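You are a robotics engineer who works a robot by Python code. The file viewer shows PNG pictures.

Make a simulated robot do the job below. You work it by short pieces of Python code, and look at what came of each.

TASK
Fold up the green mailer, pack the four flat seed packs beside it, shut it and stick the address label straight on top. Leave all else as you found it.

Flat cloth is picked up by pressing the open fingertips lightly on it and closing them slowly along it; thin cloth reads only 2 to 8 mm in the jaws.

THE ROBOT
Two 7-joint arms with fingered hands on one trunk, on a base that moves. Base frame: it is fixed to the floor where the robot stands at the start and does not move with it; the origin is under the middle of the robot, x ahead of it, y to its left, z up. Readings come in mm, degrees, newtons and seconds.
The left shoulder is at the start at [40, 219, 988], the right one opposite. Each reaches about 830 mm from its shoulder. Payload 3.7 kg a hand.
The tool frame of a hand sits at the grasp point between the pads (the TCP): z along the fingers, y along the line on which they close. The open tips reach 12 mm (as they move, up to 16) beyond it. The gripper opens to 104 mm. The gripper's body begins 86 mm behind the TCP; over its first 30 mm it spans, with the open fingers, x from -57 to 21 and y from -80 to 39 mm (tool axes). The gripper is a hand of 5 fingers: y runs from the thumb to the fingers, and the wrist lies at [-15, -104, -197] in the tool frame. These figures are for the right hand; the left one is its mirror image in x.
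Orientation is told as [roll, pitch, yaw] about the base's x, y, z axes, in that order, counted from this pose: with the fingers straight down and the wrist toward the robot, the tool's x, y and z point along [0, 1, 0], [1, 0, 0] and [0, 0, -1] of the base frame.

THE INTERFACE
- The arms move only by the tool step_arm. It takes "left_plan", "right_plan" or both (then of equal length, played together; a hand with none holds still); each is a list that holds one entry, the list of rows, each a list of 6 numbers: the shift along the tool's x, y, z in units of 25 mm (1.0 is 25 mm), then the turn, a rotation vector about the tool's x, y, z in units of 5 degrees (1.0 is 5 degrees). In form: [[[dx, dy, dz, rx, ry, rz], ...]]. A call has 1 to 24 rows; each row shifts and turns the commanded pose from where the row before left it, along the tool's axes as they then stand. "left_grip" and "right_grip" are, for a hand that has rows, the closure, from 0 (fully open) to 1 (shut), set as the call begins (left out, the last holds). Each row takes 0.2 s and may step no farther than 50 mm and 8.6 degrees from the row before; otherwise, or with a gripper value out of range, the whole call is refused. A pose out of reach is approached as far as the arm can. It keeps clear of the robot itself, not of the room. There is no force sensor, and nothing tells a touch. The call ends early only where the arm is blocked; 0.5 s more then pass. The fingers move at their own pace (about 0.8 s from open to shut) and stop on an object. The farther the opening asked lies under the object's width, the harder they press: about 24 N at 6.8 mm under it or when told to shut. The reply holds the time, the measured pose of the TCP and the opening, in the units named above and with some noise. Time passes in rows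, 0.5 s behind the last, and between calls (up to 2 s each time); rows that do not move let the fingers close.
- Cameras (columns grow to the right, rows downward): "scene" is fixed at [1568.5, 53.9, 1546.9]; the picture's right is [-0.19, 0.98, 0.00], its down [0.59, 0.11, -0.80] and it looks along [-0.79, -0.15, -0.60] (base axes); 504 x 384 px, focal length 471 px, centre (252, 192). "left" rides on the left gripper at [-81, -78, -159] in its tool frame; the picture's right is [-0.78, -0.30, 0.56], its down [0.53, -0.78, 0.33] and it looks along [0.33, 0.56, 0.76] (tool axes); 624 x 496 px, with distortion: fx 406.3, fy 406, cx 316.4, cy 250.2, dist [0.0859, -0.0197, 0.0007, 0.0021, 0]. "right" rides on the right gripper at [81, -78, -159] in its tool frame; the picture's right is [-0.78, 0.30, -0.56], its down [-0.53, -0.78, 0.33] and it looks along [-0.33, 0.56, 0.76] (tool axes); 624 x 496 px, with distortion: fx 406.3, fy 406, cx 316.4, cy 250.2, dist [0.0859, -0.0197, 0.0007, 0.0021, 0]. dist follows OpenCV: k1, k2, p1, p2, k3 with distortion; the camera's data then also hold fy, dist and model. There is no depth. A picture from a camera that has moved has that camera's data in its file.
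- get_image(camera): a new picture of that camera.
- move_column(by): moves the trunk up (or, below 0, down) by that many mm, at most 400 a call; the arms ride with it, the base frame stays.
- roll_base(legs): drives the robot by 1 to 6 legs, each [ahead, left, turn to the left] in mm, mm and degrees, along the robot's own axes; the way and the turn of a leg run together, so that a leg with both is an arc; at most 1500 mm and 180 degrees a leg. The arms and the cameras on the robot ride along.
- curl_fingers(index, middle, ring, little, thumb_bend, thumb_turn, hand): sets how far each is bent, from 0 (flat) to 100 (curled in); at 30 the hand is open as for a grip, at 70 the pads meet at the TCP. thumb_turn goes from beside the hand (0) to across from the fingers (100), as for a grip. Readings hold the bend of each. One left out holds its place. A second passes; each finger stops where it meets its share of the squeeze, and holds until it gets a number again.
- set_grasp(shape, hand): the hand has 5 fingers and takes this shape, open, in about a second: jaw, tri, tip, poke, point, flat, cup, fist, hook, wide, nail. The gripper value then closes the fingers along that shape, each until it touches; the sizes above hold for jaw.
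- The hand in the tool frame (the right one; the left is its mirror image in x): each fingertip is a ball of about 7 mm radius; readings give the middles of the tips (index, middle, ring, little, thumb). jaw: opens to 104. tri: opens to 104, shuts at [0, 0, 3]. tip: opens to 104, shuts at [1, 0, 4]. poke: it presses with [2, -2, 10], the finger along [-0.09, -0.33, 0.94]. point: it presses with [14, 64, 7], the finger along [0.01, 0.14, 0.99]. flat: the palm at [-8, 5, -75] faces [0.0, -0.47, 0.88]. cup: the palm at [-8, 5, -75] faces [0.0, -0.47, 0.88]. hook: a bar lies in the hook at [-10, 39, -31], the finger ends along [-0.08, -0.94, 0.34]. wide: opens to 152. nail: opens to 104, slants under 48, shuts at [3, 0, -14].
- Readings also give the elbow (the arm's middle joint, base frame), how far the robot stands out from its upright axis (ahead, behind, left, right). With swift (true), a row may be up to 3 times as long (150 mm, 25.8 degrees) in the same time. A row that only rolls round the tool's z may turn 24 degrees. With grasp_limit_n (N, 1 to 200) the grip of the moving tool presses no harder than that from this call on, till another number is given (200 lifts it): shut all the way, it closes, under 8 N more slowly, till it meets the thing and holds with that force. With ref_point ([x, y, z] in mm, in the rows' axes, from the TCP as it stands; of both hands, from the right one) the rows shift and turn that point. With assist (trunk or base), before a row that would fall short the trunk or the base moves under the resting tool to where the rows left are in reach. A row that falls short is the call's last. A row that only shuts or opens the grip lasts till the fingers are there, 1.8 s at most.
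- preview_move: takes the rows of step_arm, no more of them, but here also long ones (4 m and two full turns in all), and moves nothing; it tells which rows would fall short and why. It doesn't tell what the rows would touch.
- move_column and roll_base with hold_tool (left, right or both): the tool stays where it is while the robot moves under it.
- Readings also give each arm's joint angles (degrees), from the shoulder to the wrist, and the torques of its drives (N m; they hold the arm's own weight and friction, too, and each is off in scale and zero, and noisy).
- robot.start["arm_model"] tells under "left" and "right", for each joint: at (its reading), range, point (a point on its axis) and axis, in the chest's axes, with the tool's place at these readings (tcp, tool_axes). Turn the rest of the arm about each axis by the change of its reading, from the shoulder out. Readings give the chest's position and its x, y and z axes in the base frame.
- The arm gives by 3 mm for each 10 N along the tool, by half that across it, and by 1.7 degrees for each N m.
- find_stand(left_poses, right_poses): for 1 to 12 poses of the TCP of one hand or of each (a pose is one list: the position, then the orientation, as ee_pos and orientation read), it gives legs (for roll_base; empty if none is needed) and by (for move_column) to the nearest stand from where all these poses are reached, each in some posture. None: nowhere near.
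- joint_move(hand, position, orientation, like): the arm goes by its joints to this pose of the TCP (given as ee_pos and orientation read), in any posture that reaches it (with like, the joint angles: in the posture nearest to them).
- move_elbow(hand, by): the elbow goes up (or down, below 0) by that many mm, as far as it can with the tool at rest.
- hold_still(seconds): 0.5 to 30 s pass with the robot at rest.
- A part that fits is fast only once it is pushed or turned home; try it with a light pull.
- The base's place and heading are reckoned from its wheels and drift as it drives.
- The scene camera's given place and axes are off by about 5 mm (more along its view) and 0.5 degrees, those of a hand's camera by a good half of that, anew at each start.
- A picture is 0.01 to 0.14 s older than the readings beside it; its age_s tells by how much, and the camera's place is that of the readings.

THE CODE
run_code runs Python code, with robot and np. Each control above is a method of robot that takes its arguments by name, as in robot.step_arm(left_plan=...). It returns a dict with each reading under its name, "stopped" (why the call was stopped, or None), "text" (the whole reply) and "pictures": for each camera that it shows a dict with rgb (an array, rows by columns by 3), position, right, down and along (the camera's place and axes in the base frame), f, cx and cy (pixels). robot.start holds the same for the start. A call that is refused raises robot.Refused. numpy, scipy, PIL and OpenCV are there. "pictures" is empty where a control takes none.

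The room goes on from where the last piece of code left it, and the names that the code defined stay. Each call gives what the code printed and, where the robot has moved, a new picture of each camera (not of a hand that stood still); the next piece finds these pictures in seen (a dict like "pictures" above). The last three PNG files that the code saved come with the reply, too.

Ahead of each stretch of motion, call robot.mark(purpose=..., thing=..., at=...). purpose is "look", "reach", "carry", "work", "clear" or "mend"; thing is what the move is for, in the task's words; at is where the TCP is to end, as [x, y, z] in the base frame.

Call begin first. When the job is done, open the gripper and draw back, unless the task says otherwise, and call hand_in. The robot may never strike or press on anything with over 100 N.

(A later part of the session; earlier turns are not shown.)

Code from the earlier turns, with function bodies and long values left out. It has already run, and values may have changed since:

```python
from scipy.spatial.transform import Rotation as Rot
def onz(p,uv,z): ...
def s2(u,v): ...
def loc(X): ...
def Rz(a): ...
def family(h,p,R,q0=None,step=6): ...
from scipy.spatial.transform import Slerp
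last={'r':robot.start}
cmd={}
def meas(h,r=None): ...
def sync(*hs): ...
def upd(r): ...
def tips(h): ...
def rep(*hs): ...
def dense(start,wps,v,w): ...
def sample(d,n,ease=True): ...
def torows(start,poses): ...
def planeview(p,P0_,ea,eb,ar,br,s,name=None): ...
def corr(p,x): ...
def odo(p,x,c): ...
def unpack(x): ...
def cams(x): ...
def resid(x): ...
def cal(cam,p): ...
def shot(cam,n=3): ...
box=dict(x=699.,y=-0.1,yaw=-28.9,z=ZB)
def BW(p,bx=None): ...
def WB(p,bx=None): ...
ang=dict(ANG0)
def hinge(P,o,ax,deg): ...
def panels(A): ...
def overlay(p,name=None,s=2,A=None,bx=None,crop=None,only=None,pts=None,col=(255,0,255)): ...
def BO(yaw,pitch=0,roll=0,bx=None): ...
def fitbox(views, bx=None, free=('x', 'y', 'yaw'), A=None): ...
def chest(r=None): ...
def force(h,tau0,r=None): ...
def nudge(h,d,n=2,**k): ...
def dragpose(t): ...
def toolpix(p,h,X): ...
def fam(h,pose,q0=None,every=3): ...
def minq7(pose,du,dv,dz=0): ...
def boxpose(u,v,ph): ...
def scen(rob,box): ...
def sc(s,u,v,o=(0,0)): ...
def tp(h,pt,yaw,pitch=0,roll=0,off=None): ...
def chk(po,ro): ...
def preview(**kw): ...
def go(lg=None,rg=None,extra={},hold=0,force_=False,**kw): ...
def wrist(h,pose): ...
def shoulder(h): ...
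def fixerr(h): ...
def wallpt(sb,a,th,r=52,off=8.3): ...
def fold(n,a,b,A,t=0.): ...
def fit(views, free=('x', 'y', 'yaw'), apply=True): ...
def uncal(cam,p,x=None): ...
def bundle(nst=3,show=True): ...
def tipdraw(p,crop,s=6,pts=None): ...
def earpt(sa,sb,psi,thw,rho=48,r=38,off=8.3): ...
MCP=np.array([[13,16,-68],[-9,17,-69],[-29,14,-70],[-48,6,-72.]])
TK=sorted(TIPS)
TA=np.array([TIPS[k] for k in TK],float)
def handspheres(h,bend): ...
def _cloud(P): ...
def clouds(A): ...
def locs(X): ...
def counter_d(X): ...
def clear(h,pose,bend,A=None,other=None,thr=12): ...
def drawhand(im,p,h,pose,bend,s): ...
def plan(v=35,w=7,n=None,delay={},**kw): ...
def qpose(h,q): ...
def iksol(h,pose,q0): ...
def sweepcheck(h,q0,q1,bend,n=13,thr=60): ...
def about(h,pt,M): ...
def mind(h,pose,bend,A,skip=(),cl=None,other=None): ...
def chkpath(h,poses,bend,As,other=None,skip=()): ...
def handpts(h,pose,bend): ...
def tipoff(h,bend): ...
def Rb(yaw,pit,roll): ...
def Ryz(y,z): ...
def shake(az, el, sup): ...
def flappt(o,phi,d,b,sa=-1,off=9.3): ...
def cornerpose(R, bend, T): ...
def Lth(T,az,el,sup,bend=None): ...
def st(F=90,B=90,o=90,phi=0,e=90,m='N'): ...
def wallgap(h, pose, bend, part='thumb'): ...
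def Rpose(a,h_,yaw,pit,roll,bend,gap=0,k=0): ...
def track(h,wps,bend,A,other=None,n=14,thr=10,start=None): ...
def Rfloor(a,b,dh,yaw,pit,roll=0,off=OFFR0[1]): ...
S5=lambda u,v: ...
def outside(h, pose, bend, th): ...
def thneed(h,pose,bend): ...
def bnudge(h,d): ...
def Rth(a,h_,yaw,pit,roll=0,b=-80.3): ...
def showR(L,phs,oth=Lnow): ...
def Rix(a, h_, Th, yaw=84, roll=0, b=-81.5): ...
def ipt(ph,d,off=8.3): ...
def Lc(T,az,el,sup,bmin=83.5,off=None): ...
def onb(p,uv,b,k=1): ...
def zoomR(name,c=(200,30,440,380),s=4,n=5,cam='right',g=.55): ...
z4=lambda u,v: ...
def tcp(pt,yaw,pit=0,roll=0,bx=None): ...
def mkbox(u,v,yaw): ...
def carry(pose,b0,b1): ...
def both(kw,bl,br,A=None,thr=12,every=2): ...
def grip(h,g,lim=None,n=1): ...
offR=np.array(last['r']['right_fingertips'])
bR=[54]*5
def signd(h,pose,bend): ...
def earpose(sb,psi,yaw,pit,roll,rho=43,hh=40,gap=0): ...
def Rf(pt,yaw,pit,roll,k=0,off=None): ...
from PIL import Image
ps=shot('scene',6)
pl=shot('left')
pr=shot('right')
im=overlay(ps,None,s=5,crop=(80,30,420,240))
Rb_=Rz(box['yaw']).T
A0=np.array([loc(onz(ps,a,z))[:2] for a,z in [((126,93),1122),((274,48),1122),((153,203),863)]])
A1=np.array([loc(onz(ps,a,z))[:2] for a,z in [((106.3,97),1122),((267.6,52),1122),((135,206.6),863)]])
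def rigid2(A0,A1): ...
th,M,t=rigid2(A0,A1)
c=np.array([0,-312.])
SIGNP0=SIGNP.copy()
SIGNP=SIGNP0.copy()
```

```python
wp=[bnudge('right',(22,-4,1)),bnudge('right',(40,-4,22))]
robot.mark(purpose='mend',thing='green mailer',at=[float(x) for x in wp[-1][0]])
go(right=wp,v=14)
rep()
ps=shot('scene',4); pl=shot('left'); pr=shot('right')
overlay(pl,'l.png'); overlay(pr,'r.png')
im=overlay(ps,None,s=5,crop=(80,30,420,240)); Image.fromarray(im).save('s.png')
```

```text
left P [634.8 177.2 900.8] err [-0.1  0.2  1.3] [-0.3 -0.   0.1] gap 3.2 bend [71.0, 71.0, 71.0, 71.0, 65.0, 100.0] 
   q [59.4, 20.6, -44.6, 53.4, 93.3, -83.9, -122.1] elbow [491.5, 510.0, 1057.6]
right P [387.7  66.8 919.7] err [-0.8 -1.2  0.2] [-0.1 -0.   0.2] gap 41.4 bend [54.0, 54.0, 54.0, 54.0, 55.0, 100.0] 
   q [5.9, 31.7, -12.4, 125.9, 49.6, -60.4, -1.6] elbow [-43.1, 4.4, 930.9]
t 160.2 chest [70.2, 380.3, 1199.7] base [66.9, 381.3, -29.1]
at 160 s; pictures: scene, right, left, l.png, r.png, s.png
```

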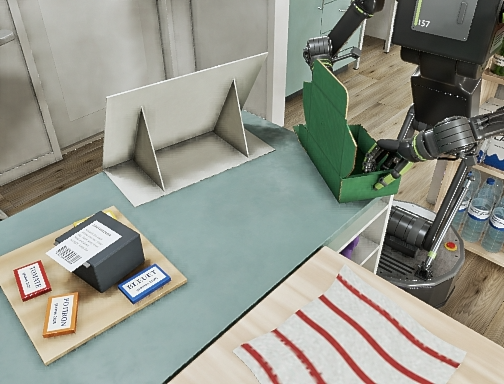

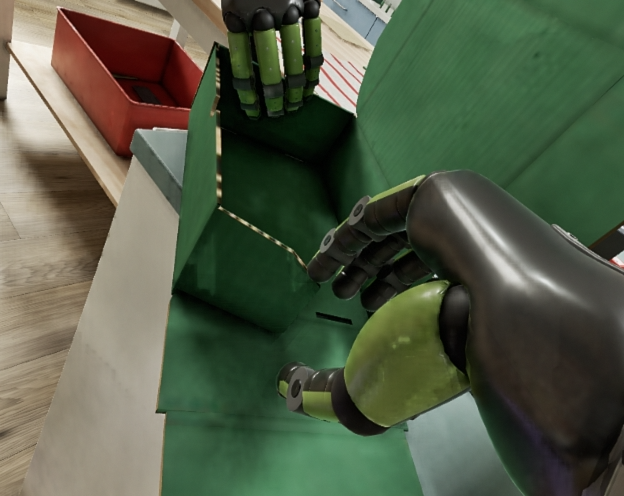

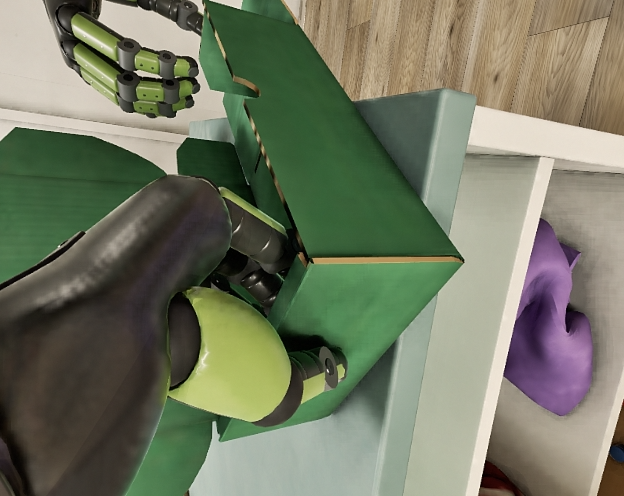

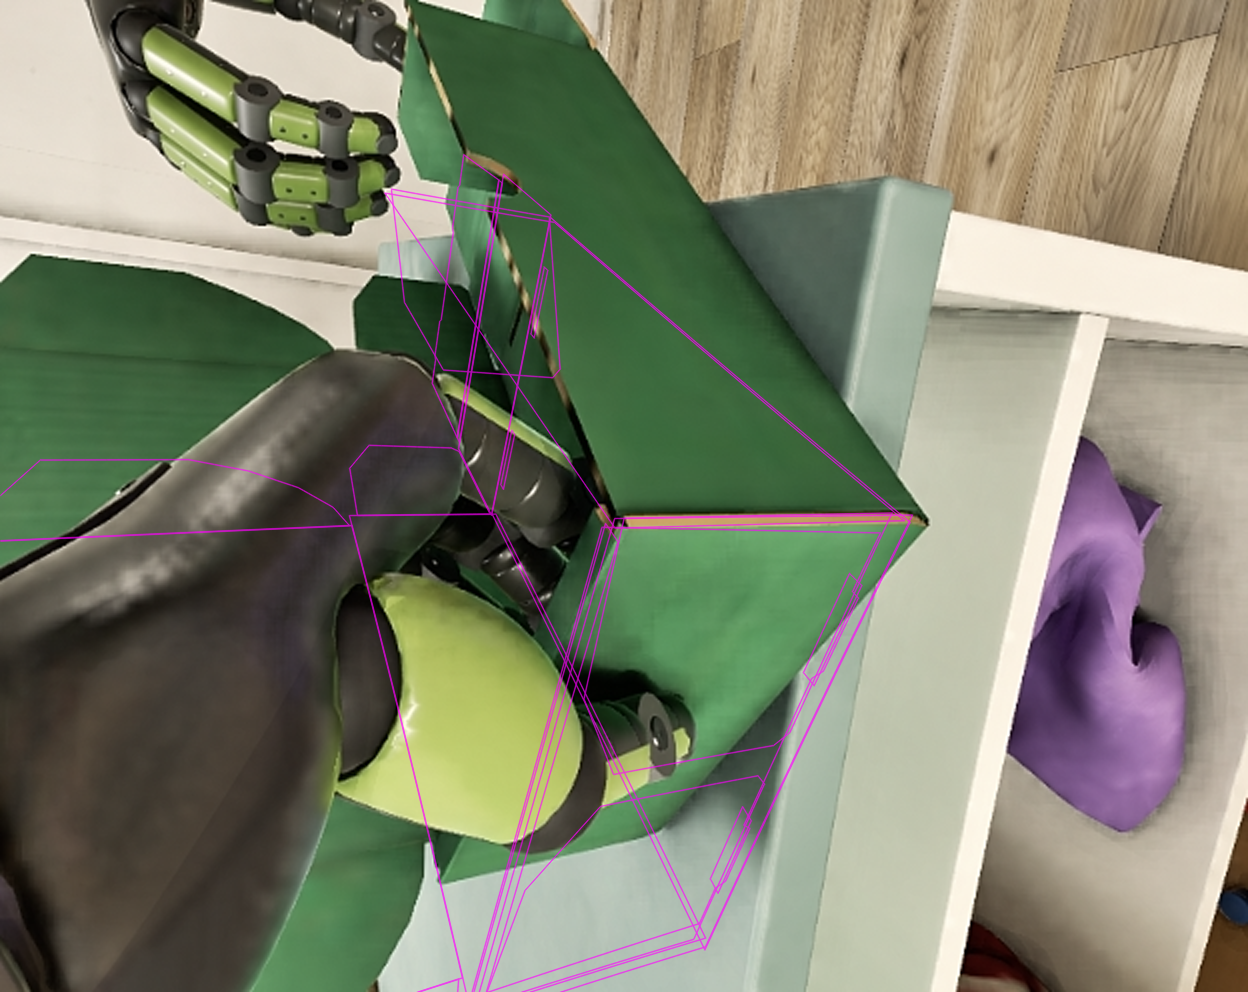

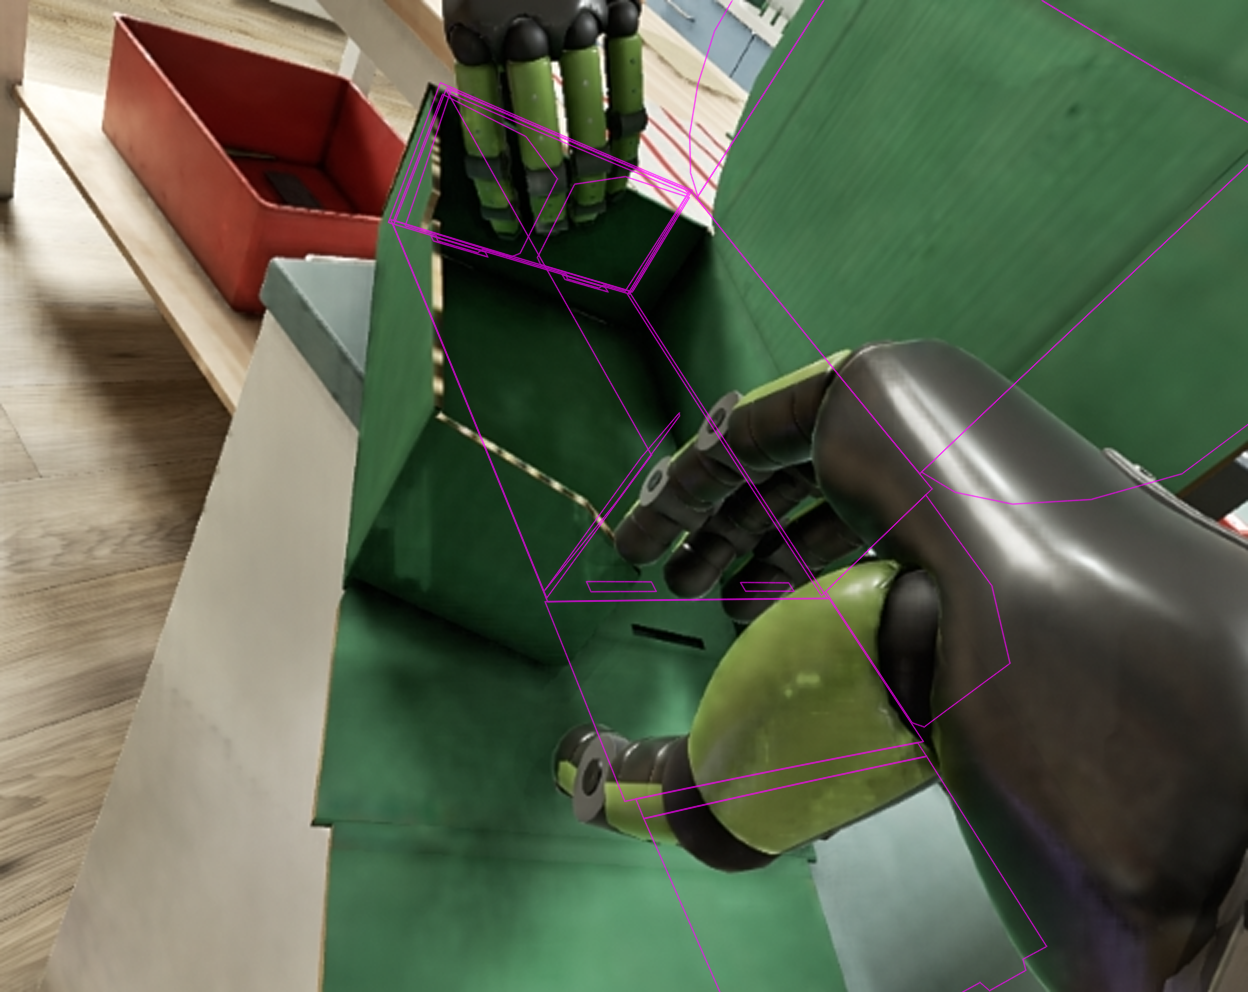

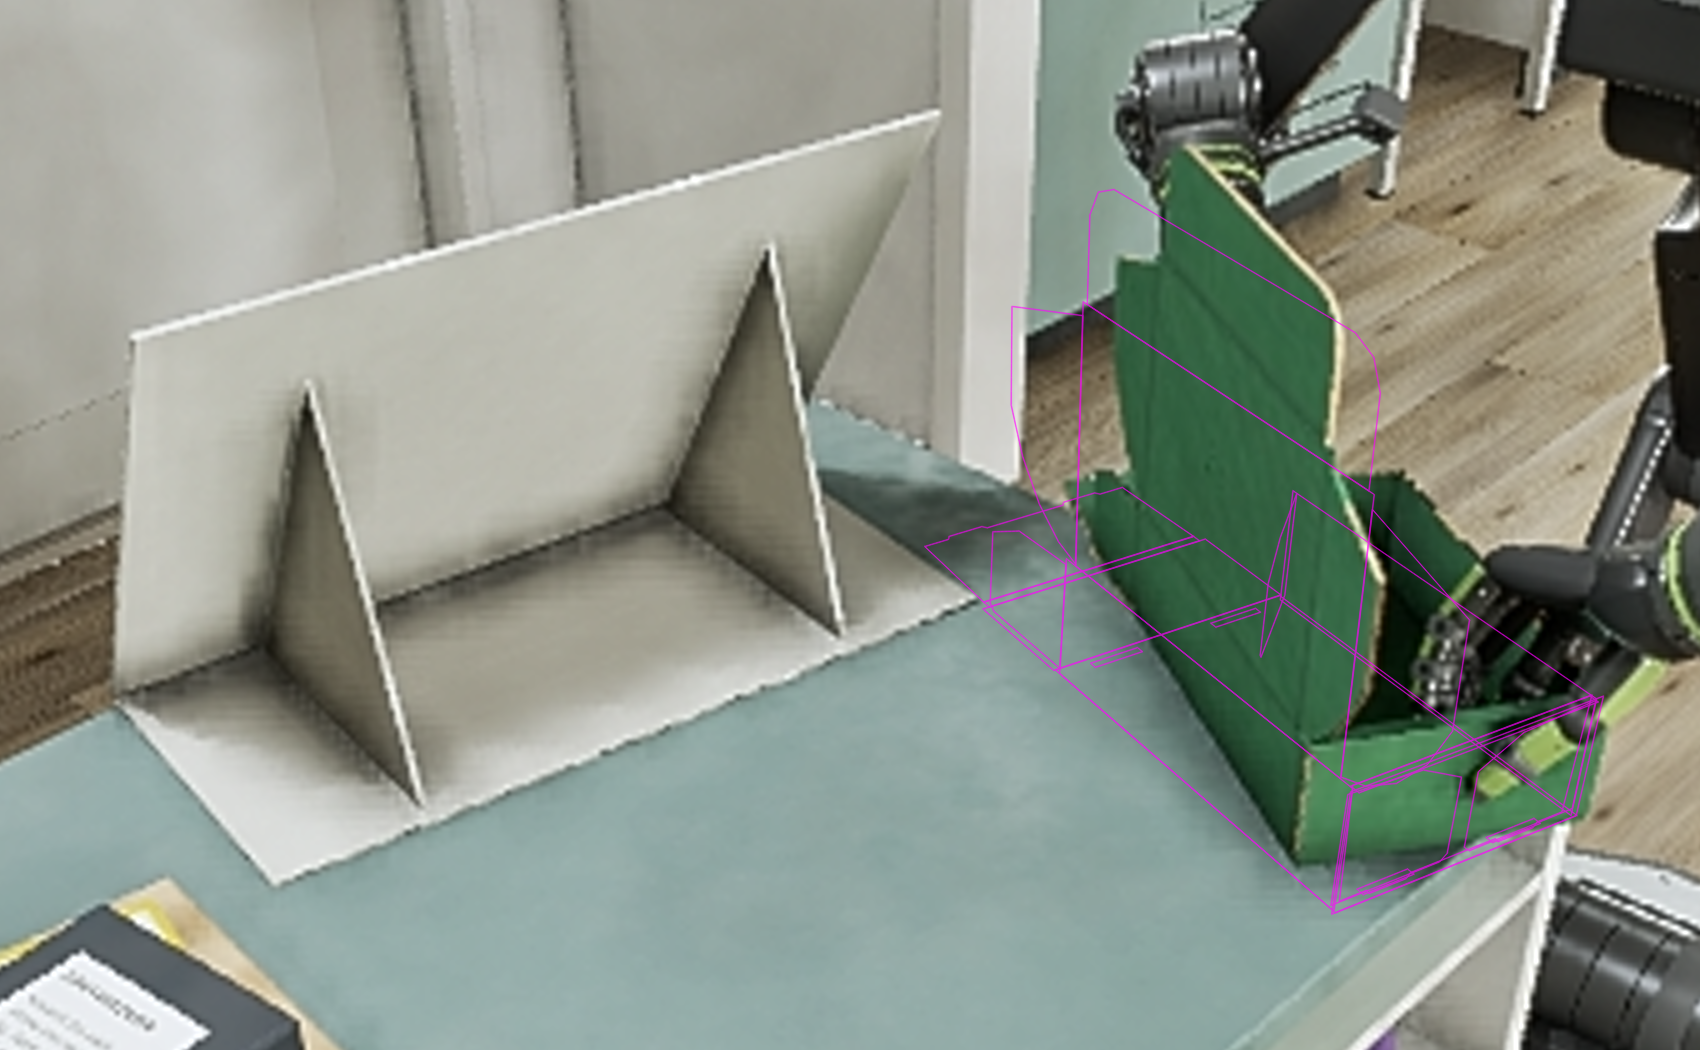

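```python
box.update(mkbox(-190,35,-126)); ang['eFF']=72
fit([(pl,[('o',-184.3,-74.5,s2(618,518)),('o',-116,-74.5,s2(922,521)),('o',-184.3,74.5,s2(440,881)),('base',115,-74.5,s2(598,50))]),
     (pr,[('base',108.7,39,s2(668,636)),('base',115,-73.5,s2(346,585)),('o',184.3,-74.5,s2(314,824)),('F',112.6,-141.5,s2(440,413)),('e',156,-137,s2(585,500))])],free=('x','y','yaw','eFF','F'))
overlay(pl,'l.png'); overlay(pr,'r.png')
im=overlay(ps,None,s=5,crop=(220,30,440,240)); Image.fromarray(im).save('s.png')
print('R tips',WB(tips('right')).round(1)); print('L tips',WB(tips('left')).round(1))
print(locs(BW(np.array([[-117,-75,0],[-117,75,0],[115,75,0],[115,-75,0],[257,0,0]]))))
```

```text
res [ 0.8  0.4 -2.9 -2.9  0.6 -8.  -2.6 -3.8  1.8 -0.6  1.9 -2.7  0.3 -3.5  0.6 -4.4  0.1  0. ]
{'x': 545.1, 'y': 117.5, 'yaw': -155.8, 'eFF': 72.3, 'F': 91.2} local [-190.2   30.6] -127.0
R tips [[137.  -16.   63.1]
 [141.6   0.4  62.3]
 [145.1  15.9  63.1]
 [153.   32.7  72.2]
 [188.3 -26.9  42.1]]
L tips [[-103.5  -24.4   31. ]
 [-102.7   -6.9   41.4]
 [-102.     5.3   53.4]
 [-101.1   11.3   69.8]
 [-121.7  -12.4   36.9]]
[[-179.8  169.2  863.3]
 [ -59.9   79.   863.3]
 [-199.4 -106.4  863.3]
 [-319.3  -16.2  863.3]
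 [-344.7 -174.7  863.3]]
at 160 s; pictures: l.png, r.png, s.png
```

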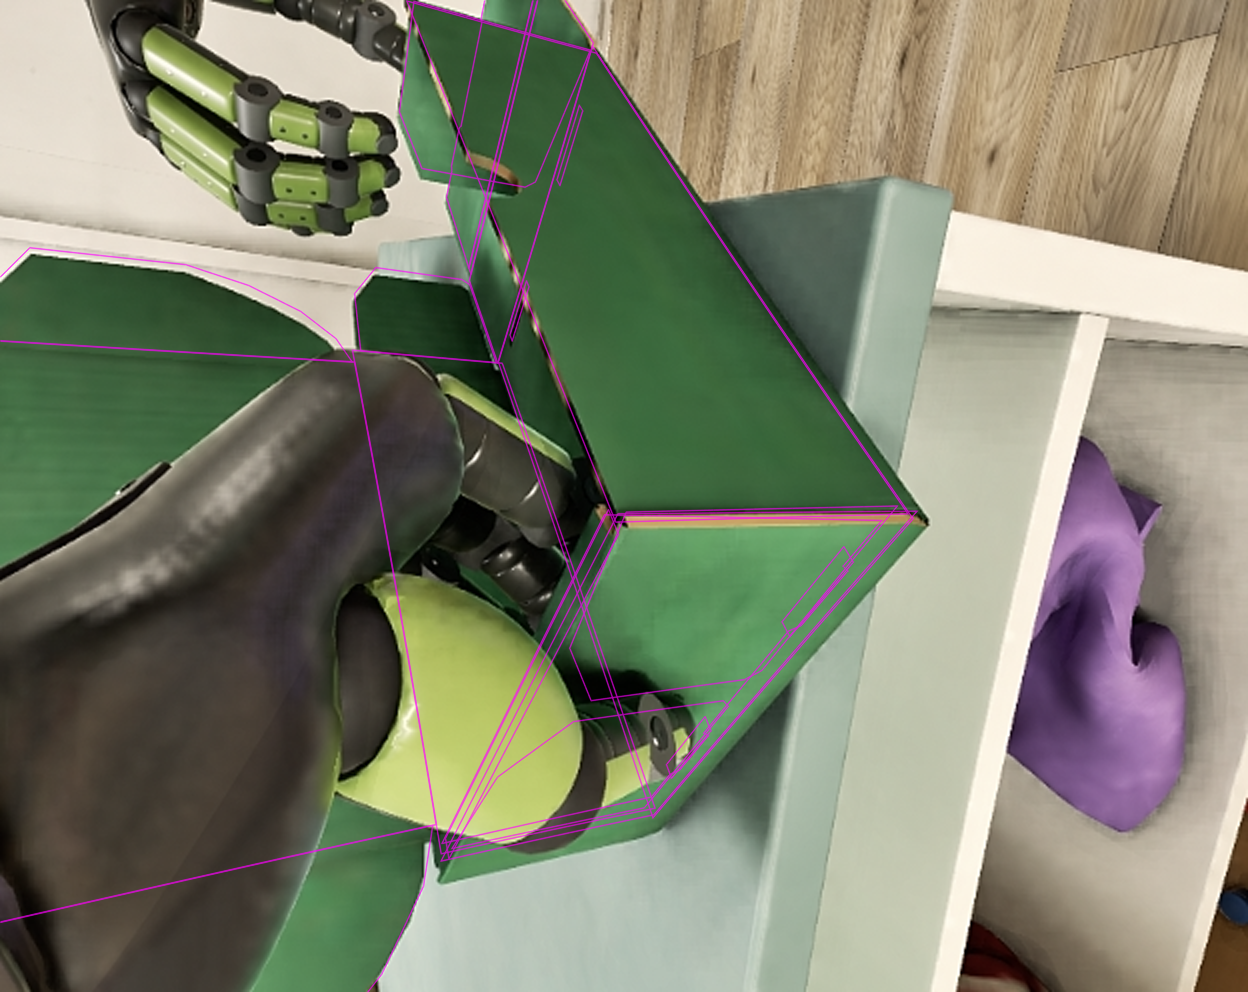

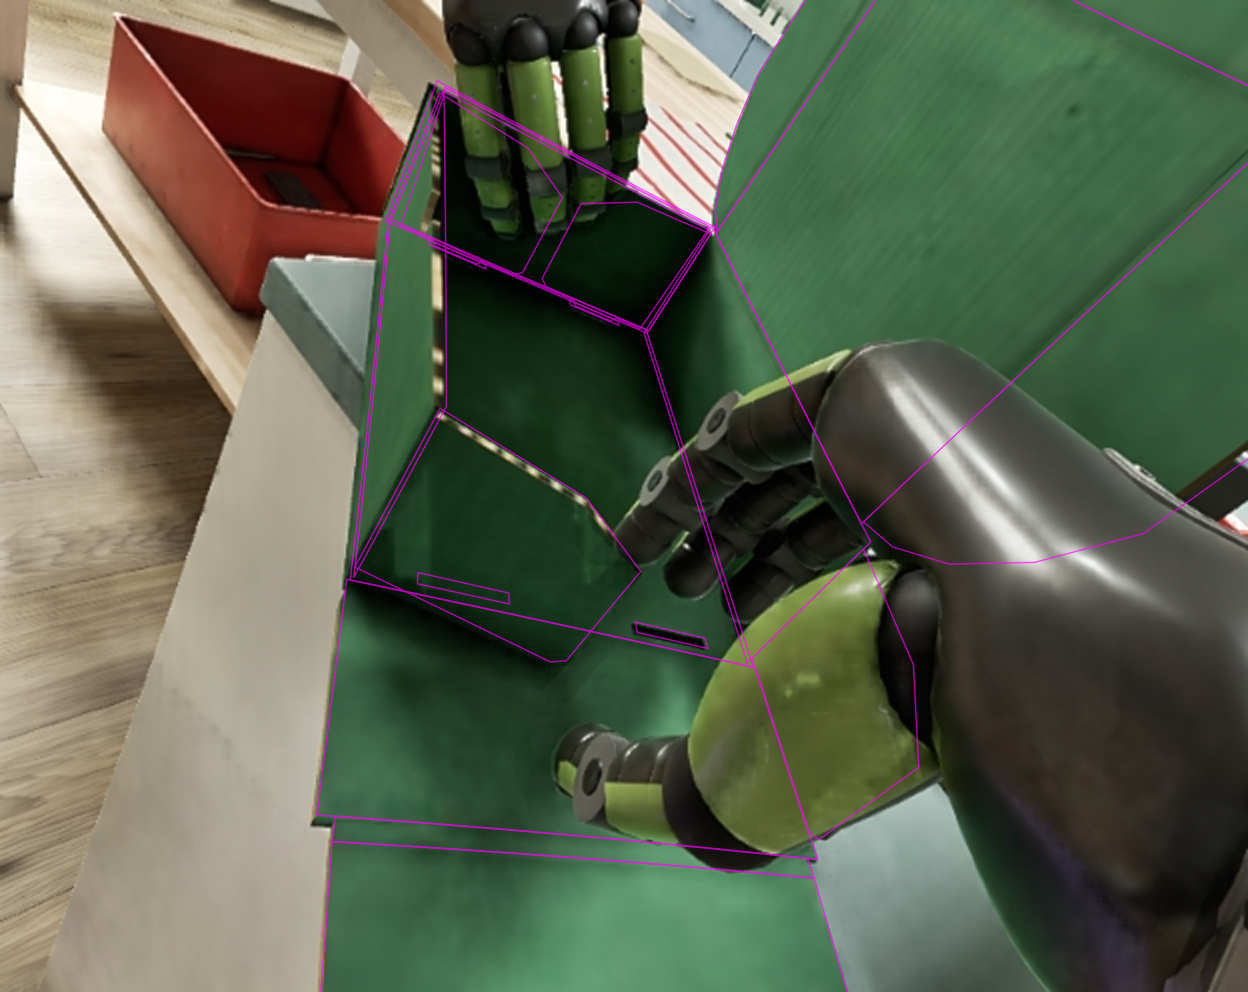

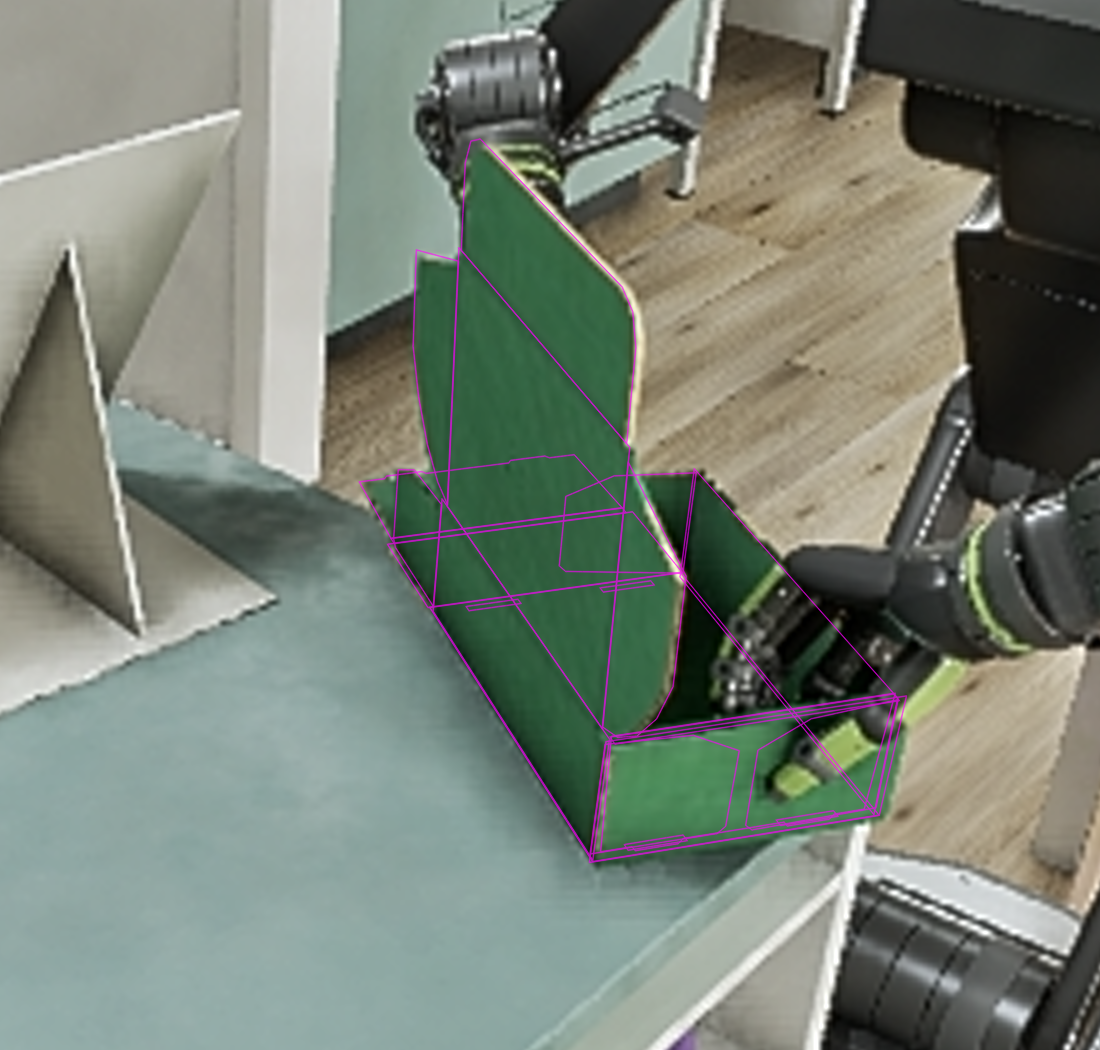

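```python
ang['F']=90.5
def hp(h,pt,yaw,pit,roll,bend,k):
    R=BO(yaw,pit,roll); return (BW(pt)-R@tipoff(h,bend)[k],R)
def best(h,pose,q0=None):
    c,Rc=chest(); F=family(h,Rc.T@(pose[0]-c),Rc.T@pose[1],q0 if q0 is not None else last['r'][h+'_joint angles'])
    if not len(F): return None
    F=np.array(F); rg=np.array(robot.start['arm_model'][h]['range']); m=np.minimum(F-rg[:,0],rg[:,1]-F).min(1); i=m.argmax(); return F[i].round(),round(m[i]),len(F)
for roll in (0,10,20,30):
    for yaw in (0,15):
        p1=hp('left',(0,-10,7),yaw,4,roll,[30]*5,0); p2=hp('left',(12,0,7),yaw,-9,roll,[22,22,22,22,15],4); p3=hp('left',(12,0,7),yaw,-40,roll,[55,55,55,55,15],4)
        print(roll,yaw,[ (round(np.linalg.norm(wrist('left',p)-shoulder('left'))),best('left',p)) for p in (p1,p2,p3)])
for pit in (-90,-75,-60):
    for yaw in (0,-15):
        p=hp('right',(235,0,-15),180+yaw,pit,0,[50]*5,1); p2=hp('right',(124,0,115),180+yaw,pit,0,[50]*5,1)
        print(pit,yaw,best('right',p),best('right',p2))
print(best('right',tcp((112,0,30),180,0,0)))
```

```text
0 0 [(621, None), (594, (array([ 76.,  -2., -91.,  35., 129., -81., -98.]), 21, 35)), (641, None)]
0 15 [(588, (array([ 78.,  11., -88.,  39., 116., -78., -89.]), 34, 46)), (579, (array([ 74.,   4., -88.,  45., 125., -68., -84.]), 27, 35)), (608, (array([  63.,   -3.,  -40.,   20.,  110.,  -93., -102.]), 18, 53))]
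10 0 [(591, (array([  79.,   10.,  -92.,   37.,  121.,  -78., -109.]), 33, 47)), (563, (array([ 74.,   8., -88.,  53., 125., -68., -97.]), 31, 35)), (613, None)]
10 15 [(554, (array([ 77.,  20., -90.,  57., 115., -65., -88.]), 43, 44)), (547, (array([ 74.,  12., -91.,  61., 122., -54., -83.]), 35, 35)), (577, (array([  57.,   11.,  -57.,   46.,  129.,  -74., -100.]), 34, 33))]
20 0 [(562, (array([  77.,   19.,  -88.,   54.,  119.,  -67., -110.]), 42, 44)), (534, (array([  73.,   15.,  -89.,   66.,  124.,  -56., -100.]), 38, 36)), (585, (array([  59.,    9.,  -58.,   41.,  131.,  -83., -112.]), 32, 32))]
20 15 [(523, (array([ 77.,  27., -92.,  70., 112., -53., -88.]), 50, 45)), (517, (array([ 72.,  18., -90.,  72., 115., -43., -81.]), 41, 37)), (548, (array([  50.,   15.,  -51.,   60.,  122.,  -64., -101.]), 38, 32))]
30 0 [(538, (array([  71.,   26.,  -81.,   64.,  113.,  -60., -113.]), 49, 44)), (509, (array([  67.,   21.,  -83.,   75.,  117.,  -49., -102.]), 44, 37)), (559, (array([  51.,   14.,  -51.,   55.,  126.,  -74., -113.]), 37, 32))]
30 15 [(495, (array([ 74.,  33., -90.,  79., 106., -43., -90.]), 56, 46)), (490, (array([ 69.,  22., -89.,  81., 105., -33., -80.]), 45, 39)), (521, (array([  43.,   18.,  -48.,   70.,  120.,  -54., -104.]), 41, 31))]
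-90 0 (array([   1.,   10.,   10.,   54.,  143.,  -96., -127.]), 19, 17) (array([   0.,    3.,    5.,   85.,  136.,  -68., -114.]), 26, 18)
-90 -15 (array([ -6.,  23., -19.,  64.,  -0.,  80.,  25.]), 35, 53) (array([  1.,  28., -32.,  93.,  16.,  49.,  11.]), 51, 53)
-75 0 (array([  -8.,   11.,   16.,   74.,  130.,  -83., -116.]), 32, 23) (array([  -3.,   13.,    0.,   99.,  127.,  -52., -100.]), 36, 23)
-75 -15 (array([-10.,  42., -35.,  83.,  19.,  60.,  12.]), 55, 58) (array([-11.,  14.,  -7., 108., -42.,  32.,  62.]), 36, 61)
-60 0 (array([ -14.,   18.,   13.,   90.,  122.,  -68., -104.]), 41, 28) (array([ -3.,  28.,  -7., 111., 113., -38., -79.]), 33, 29)
-60 -15 (array([-21.,  43., -18., 100.,   4.,  36.,  26.]), 44, 63) (array([-11.,  16.,  -4., 120., -92.,  28., 113.]), 24, 70)
(array([ 39.,  31., -41., 105.,  54., -75.,  -6.]), 39, 47)
at 160 s; pictures: none, as the robot has not moved
```

```python
def earinfo(pose,sb,psi,bend):
    t=np.radians(psi); e=np.array([np.cos(t),-sb*np.sin(t),0]); n=np.array([np.sin(t),sb*np.cos(t),0]); H=np.array([112.6,sb*73.5,0])
    X,r,nm=handpts('right',pose,bend); Xb=WB(X)-H; de=Xb@e; dn=Xb@n; out=[]
    top=np.interp(de,[0,43,68],[64.5,62,49]); ex=np.hypot(np.maximum(0,np.maximum(de-68,-de)),np.maximum(0,Xb[:,2]-top))
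    for f in ('index','middle','ring','little'):
        m=(ex<r)&np.char.startswith(nm,f)
        if m.any():
            d=dn[m]-np.sqrt(r[m]**2-ex[m]**2)-1.3; i=d.argmin(); out.append('%s gap%.0f rho%.0f h%.0f'%(f[0],d[i],de[m][i],Xb[m][i,2]))
    return out
def cl2(h,pose,bend,A,skip=(),thr=25):
    return [s for s in clear(h,pose,bend,A,thr=thr) if not any('~'+k in s for k in skip)]
BE=[(0,-28,-25,8,52,40,10),(15,-28,-25,6,50,40,0),(55,-22,-24,0,46,40,0),(90,-10,-20,-10,44,40,0),(115,0,-17,-17,42,40,0),(131,5,-15,-20,44,40,0)]
for b_ in BE:
    p=earpose(1,*b_); A={**ang,'eBF':b_[0]}
    print(b_,earinfo(p,1,b_[0],bR),cl2('right',p,bR,A,('eBF',)),round(signd('right',p,bR)))
print()
for g,bb in ((.6,54),(.85,64)):
    bR=[bb]*5; offR=tipoff('right',bR)
    for b_ in [(90,-15,-15,-8,46,38,0),(112,-20,-8,-10,46,36,0),(128,-25,-3,-10,46,36,0),(128,-30,5,-10,46,34,0),(128,-15,0,-15,48,36,0)]:
        p=earpose(1,*b_); A={**ang,'eBF':b_[0]}
        print(g,b_,earinfo(p,1,b_[0],bR),cl2('right',p,bR,A,('eBF',)),round(signd('right',p,bR)),best('right',p))
bR=[54]*5; offR=tipoff('right',bR)
```

```text
(0, -28, -25, 8, 52, 40, 10) ['i gap10 rho45 h64', 'm gap25 rho51 h37', 'r gap41 rho59 h39', 'l gap53 rho71 h51'] ['thumb2~oF 16', 'thumb2~rF 13', 'thumb2~iF 8', 'index1~dF 16', 'thumb2~counter 10'] 78
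(15, -28, -25, 6, 50, 40, 0) ['i gap-0 rho44 h58', 'm gap17 rho49 h37', 'r gap34 rho53 h39', 'l gap48 rho62 h52'] ['thumb2~oF 18', 'thumb2~rF 14', 'thumb2~iF 8', 'index1~dF 13', 'thumb2~counter 11'] 99
(55, -22, -24, 0, 46, 40, 0) ['i gap-0 rho54 h56', 'm gap15 rho43 h56', 'r gap30 rho35 h60', 'l gap48 rho34 h55'] ['thumb2~oF 16', 'thumb2~rF 12', 'thumb2~iF 7', 'ring1~dF 19'] 134
(90, -10, -20, -10, 44, 40, 0) ['i gap-0 rho63 h52', 'm gap3 rho46 h56', 'r gap9 rho30 h62', 'l gap21 rho18 h60'] ['thumb2~oF 9', 'thumb2~rF 10', 'thumb2~iF 12', 'index2~eFF 12', 'little2~dF 13', 'thumb2~counter 24'] 162
(115, 0, -17, -17, 42, 40, 0) ['i gap11 rho64 h50', 'm gap4 rho49 h55', 'r gap0 rho33 h64', 'l gap4 rho17 h63'] ['index3~base 25', 'thumb2~oF 11', 'thumb2~rF 20', 'thumb2~iF 25', 'index1~eFF 19', 'little3~B 13', 'little3~lid 16', 'little3~dF 14', 'thumb2~counter 15'] 165
(131, 5, -15, -20, 44, 40, 0) ['i gap22 rho64 h48', 'm gap10 rho52 h55', 'r gap2 rho40 h64', 'l gap0 rho23 h65'] ['index3~base 24', 'thumb2~oF 12', 'index1~eFF 19', 'little3~B 15', 'little3~lid 15', 'little3~dF 15', 'thumb2~counter 14'] 165

0.6 (90, -15, -15, -8, 46, 38, 0) ['i gap0 rho64 h54', 'm gap4 rho47 h57', 'r gap10 rho31 h63', 'l gap24 rho20 h61'] ['thumb2~oF 15', 'thumb2~rF 15', 'thumb2~iF 17', 'index3~eFF 12', 'little2~dF 14'] 163 (array([  7.,  -2.,   0., 124.,  22., -83., -34.]), 20, 49)
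0.6 (112, -20, -8, -10, 46, 36, 0) ['i gap2 rho67 h50', 'm gap-0 rho51 h60', 'r gap1 rho33 h61', 'l gap11 rho20 h68'] ['thumb2~oF 19', 'thumb2~eFF 17', 'little2~B 18', 'little2~lid 20', 'little2~dF 16'] 177 (array([ 12.,   1., -12., 121.,  10., -88., -20.]), 23, 46)
0.6 (128, -25, -3, -10, 46, 36, 0) ['i gap8 rho68 h50', 'm gap3 rho53 h60', 'r gap0 rho35 h60', 'l gap7 rho21 h68'] ['thumb2~oF 24', 'thumb2~eFF 4', 'little2~B 16', 'little2~lid 15', 'little2~dF 15'] 182 (array([ 29.,  22., -37., 118.,  18., -88.,  15.]), 26, 45)
0.6 (128, -30, 5, -10, 46, 34, 0) ['i gap7 rho70 h53', 'm gap2 rho53 h56', 'r gap0 rho36 h63', 'l gap7 rho21 h66'] ['index3~base 24', 'thumb2~eFF 5', 'little2~B 15', 'little2~lid 16', 'little2~dF 15'] 184 (array([ 62.,  35., -74., 113.,  39., -83.,  46.]), 31, 45)
0.6 (128, -15, 0, -15, 48, 36, 0) ['i gap15 rho72 h47', 'm gap6 rho57 h52', 'r gap-0 rho42 h61', 'l gap4 rho26 h63'] ['index3~base 25', 'thumb2~eFF 10', 'little3~B 20', 'little2~lid 20', 'little3~dF 20'] 184 (array([ 32.,  25., -40., 117.,  24., -87.,   7.]), 27, 45)
0.85 (90, -15, -15, -8, 46, 38, 0) ['i gap0 rho63 h53', 'm gap3 rho47 h62', 'r gap10 rho30 h62', 'l gap24 rho19 h67'] ['thumb2~oF 22', 'index3~eFF 11', 'little2~dF 11'] 161 (array([  8.,   1.,  -3., 123.,  23., -82., -30.]), 21, 49)
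0.85 (112, -20, -8, -10, 46, 36, 0) ['i gap3 rho67 h49', 'm gap0 rho51 h58', 'r gap1 rho34 h65', 'l gap12 rho19 h66'] ['thumb2~oF 23', 'thumb2~eFF 3', 'little2~B 17', 'little2~lid 20', 'little2~dF 15'] 177 (array([ 14.,   3., -15., 120.,  11., -87., -16.]), 24, 46)
0.85 (128, -25, -3, -10, 46, 36, 0) ['i gap10 rho69 h48', 'm gap3 rho54 h57', 'r gap-0 rho37 h64', 'l gap7 rho21 h66'] ['thumb2~eFF -9', 'little2~B 16', 'little2~lid 16', 'little2~dF 16'] 183 (array([ 32.,  24., -40., 116.,  20., -87.,  18.]), 28, 44)
0.85 (128, -30, 5, -10, 46, 34, 0) ['i gap9 rho70 h49', 'm gap2 rho54 h58', 'r gap0 rho38 h65', 'l gap7 rho22 h69'] ['index3~base 24', 'thumb2~eFF -8', 'little2~B 16', 'little1~lid 15', 'little1~dF 15'] 184 (array([ 62.,  34., -75., 112.,  38., -82.,  46.]), 32, 45)
0.85 (128, -15, 0, -15, 48, 36, 0) ['i gap16 rho73 h45', 'm gap6 rho60 h56', 'r gap0 rho45 h64', 'l gap5 rho28 h68'] ['index3~base 25', 'thumb2~eFF -6', 'little2~B 21', 'little2~lid 21', 'little2~dF 21'] 186 (array([ 35.,  26., -44., 116.,  25., -85.,  10.]), 28, 45)
at 160 s; pictures: none, as the robot has not moved
```

```python
BE=[(0,-28,-25,8,54,40,10),(15,-28,-25,6,52,40,0),(55,-22,-22,0,48,39,0),(90,-15,-15,-8,47,38,0),(112,-15,-8,-12,49,37,0),(128,-15,-2,-14,50,36,0)]
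sync('right')
def sh(p,d): return (p[0]+Rz(box['yaw'])@np.array(d,float),p[1])
S0=earpose(1,*BE[0])
wr=[(sh(cmd['right'],(52,45,0))[0],Slerp([0,1],Rot.from_matrix([cmd['right'][1],S0[1]]))(.5).as_matrix()),sh(S0,(42,2,8)),sh(S0,(18,4,2))]
print(WB(cmd['right'][0]),[WB(w[0]).round() for w in wr])
track('right',wr,bR,ang,n=10,thr=22)
bL=[33]*5
for a_ in (-55,-45,-35):
  for roll in (15,20):
    H1=hp('left',(a_,-18,7),10,3,roll,bL,0); print(a_,roll,clear('left',H1,bL,ang,thr=20),WB(H1[0]+tipoff('left',bL)@H1[1].T).round(),best('left',H1))
```

```text
[164.3 -18.4  56.4] [array([216.,  27.,  56.]), array([228.,  87.,  44.]), array([204.,  89.,  38.])]
[173. -14.  56.] ['index3~eFF 9']
[189.  -4.  56.] []
[203.   7.  56.] []
[213.  20.  56.] ['ring3~eBF 19']
[220.  36.  56.] ['middle3~eBF 18']
[227.  57.  53.] ['index3~eBF 16']
[231.  76.  48.] ['index3~eBF 17']
[229.  87.  44.] ['thumb2~iF 20', 'index3~eBF 21']
[215.  90.  40.] ['thumb2~iF 17', 'index3~eBF 16', 'thumb2~counter 18']
[204.  89.  38.] ['thumb2~iF 15', 'index3~eBF 14', 'thumb2~counter 16']
-55 15 ['index3~base 0', 'palm~oN 13', 'palm~rN 9', 'palm~iN 9', 'index1~F 14', 'palm~eFN 15', 'index3~counter 3'] [[ -55.  -18.    7.]
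 [ -57.   -1.   11.]
 [ -58.   14.   19.]
 [ -61.   23.   41.]
 [-164.  -32.   15.]] (array([  77.,   21.,  -88.,   48.,  119.,  -69., -105.]), 44, 51)
-55 20 ['index3~base 0', 'palm~oN 12', 'palm~rN 8', 'palm~iN 8', 'index1~F 8', 'palm~eFN 14', 'index3~counter 3'] [[ -55.  -18.    7.]
 [ -57.   -2.   12.]
 [ -58.   13.   21.]
 [ -60.   20.   44.]
 [-164.  -32.   16.]] (array([  74.,   25.,  -82.,   55.,  114.,  -66., -105.]), 48, 48)
-45 15 ['index3~base 0', 'thumb1~oN 13', 'thumb1~rN 13', 'palm~iN 15', 'index1~F 14', 'thumb1~eFN 18', 'index3~counter 3'] [[ -45.  -18.    7.]
 [ -47.   -1.   11.]
 [ -48.   14.   19.]
 [ -51.   23.   41.]
 [-154.  -32.   15.]] (array([  77.,   22.,  -88.,   51.,  119.,  -68., -103.]), 45, 48)
-45 20 ['index3~base 0', 'thumb1~oN 11', 'thumb1~rN 11', 'palm~iN 15', 'index1~F 8', 'thumb1~eFN 16', 'index3~counter 3'] [[ -45.  -18.    7.]
 [ -47.   -2.   12.]
 [ -48.   13.   21.]
 [ -50.   20.   44.]
 [-154.  -32.   16.]] (array([  73.,   26.,  -82.,   58.,  113.,  -65., -103.]), 49, 48)
-35 15 ['index3~base 0', 'thumb1~oN 5', 'thumb1~rN 5', 'thumb1~iN 10', 'index1~F 14', 'thumb1~eFN 9', 'index3~counter 3'] [[ -35.  -18.    7.]
 [ -37.   -1.   11.]
 [ -38.   14.   19.]
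 [ -41.   23.   41.]
 [-144.  -32.   15.]] (array([  77.,   22.,  -88.,   54.,  118.,  -67., -101.]), 45, 47)
-35 20 ['index3~base 0', 'thumb1~oN 3', 'thumb1~rN 3', 'thumb1~iN 8', 'index1~F 8', 'thumb1~eFN 8', 'index3~counter 3'] [[ -35.  -18.    7.]
 [ -37.   -2.   12.]
 [ -38.   13.   21.]
 [ -40.   20.   44.]
 [-144.  -32.   16.]] (array([  73.,   26.,  -83.,   60.,  112.,  -64., -101.]), 49, 46)
at 160 s; pictures: none, as the robot has not moved
```

```python
sync('left')
H1=hp('left',(-46,-8,7),10,3,16,bL,0)
wl=[sh(H1,(0,0,5))]
print(WB(cmd['left'][0]),WB(H1[0]))
kw=dict(left=wl,right=wr,v=28,delay={'left':2})
robot.mark(purpose='reach',thing='green mailer',at=[float(x) for x in wr[-1][0]])
go(lg=0.37,extra={'grasp_limit_n':200},**kw)
rep(); print('L tips',WB(tips('left')).round(1)); print('R tips',WB(tips('right')).round(1))
pl=shot('left'); pr=shot('right'); overlay(pl,'l.png'); overlay(pr,'r.png')
```

```text
[-106.3  -17.6   37.5] [-99.8 -12.6  14.9]
left P [632.1 171.5 881.2] err [ 1.2  1.6 -2. ] [-0.  -0.  -0.2] gap 95.7 bend [33.0, 33.0, 34.0, 34.0, 34.0, 98.0] 
   q [63.2, 15.8, -50.3, 48.9, 85.6, -83.1, -101.2] elbow [492.5, 478.5, 1071.4]
right P [395.3 -47.9 901.6] err [ 0.  -0.   0.6] [-0.1 -0.2 -0.1] gap 41.4 bend [54.0, 54.0, 54.0, 54.0, 55.0, 100.0] 
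   q [4.5, 34.9, -3.6, 113.1, 56.0, -50.6, -11.0] elbow [-56.2, -3.8, 941.0]
t 162.4 chest [71.0, 380.0, 1200.6] base [66.9, 381.3, -29.1]
L tips [[ -46.5   -9.3    9.8]
 [ -49.8    7.1   13.5]
 [ -51.5   21.8   22.1]
 [ -53.1   31.    43.2]
 [-157.1  -21.8   17.8]]
R tips [[178.2  96.   46.3]
 [185.7 111.4  46. ]
 [191.8 126.   47.5]
 [202.8 140.6  57. ]
 [226.2  77.6  22.6]]
at 162 s; pictures: scene, right, left, l.png, r.png
```

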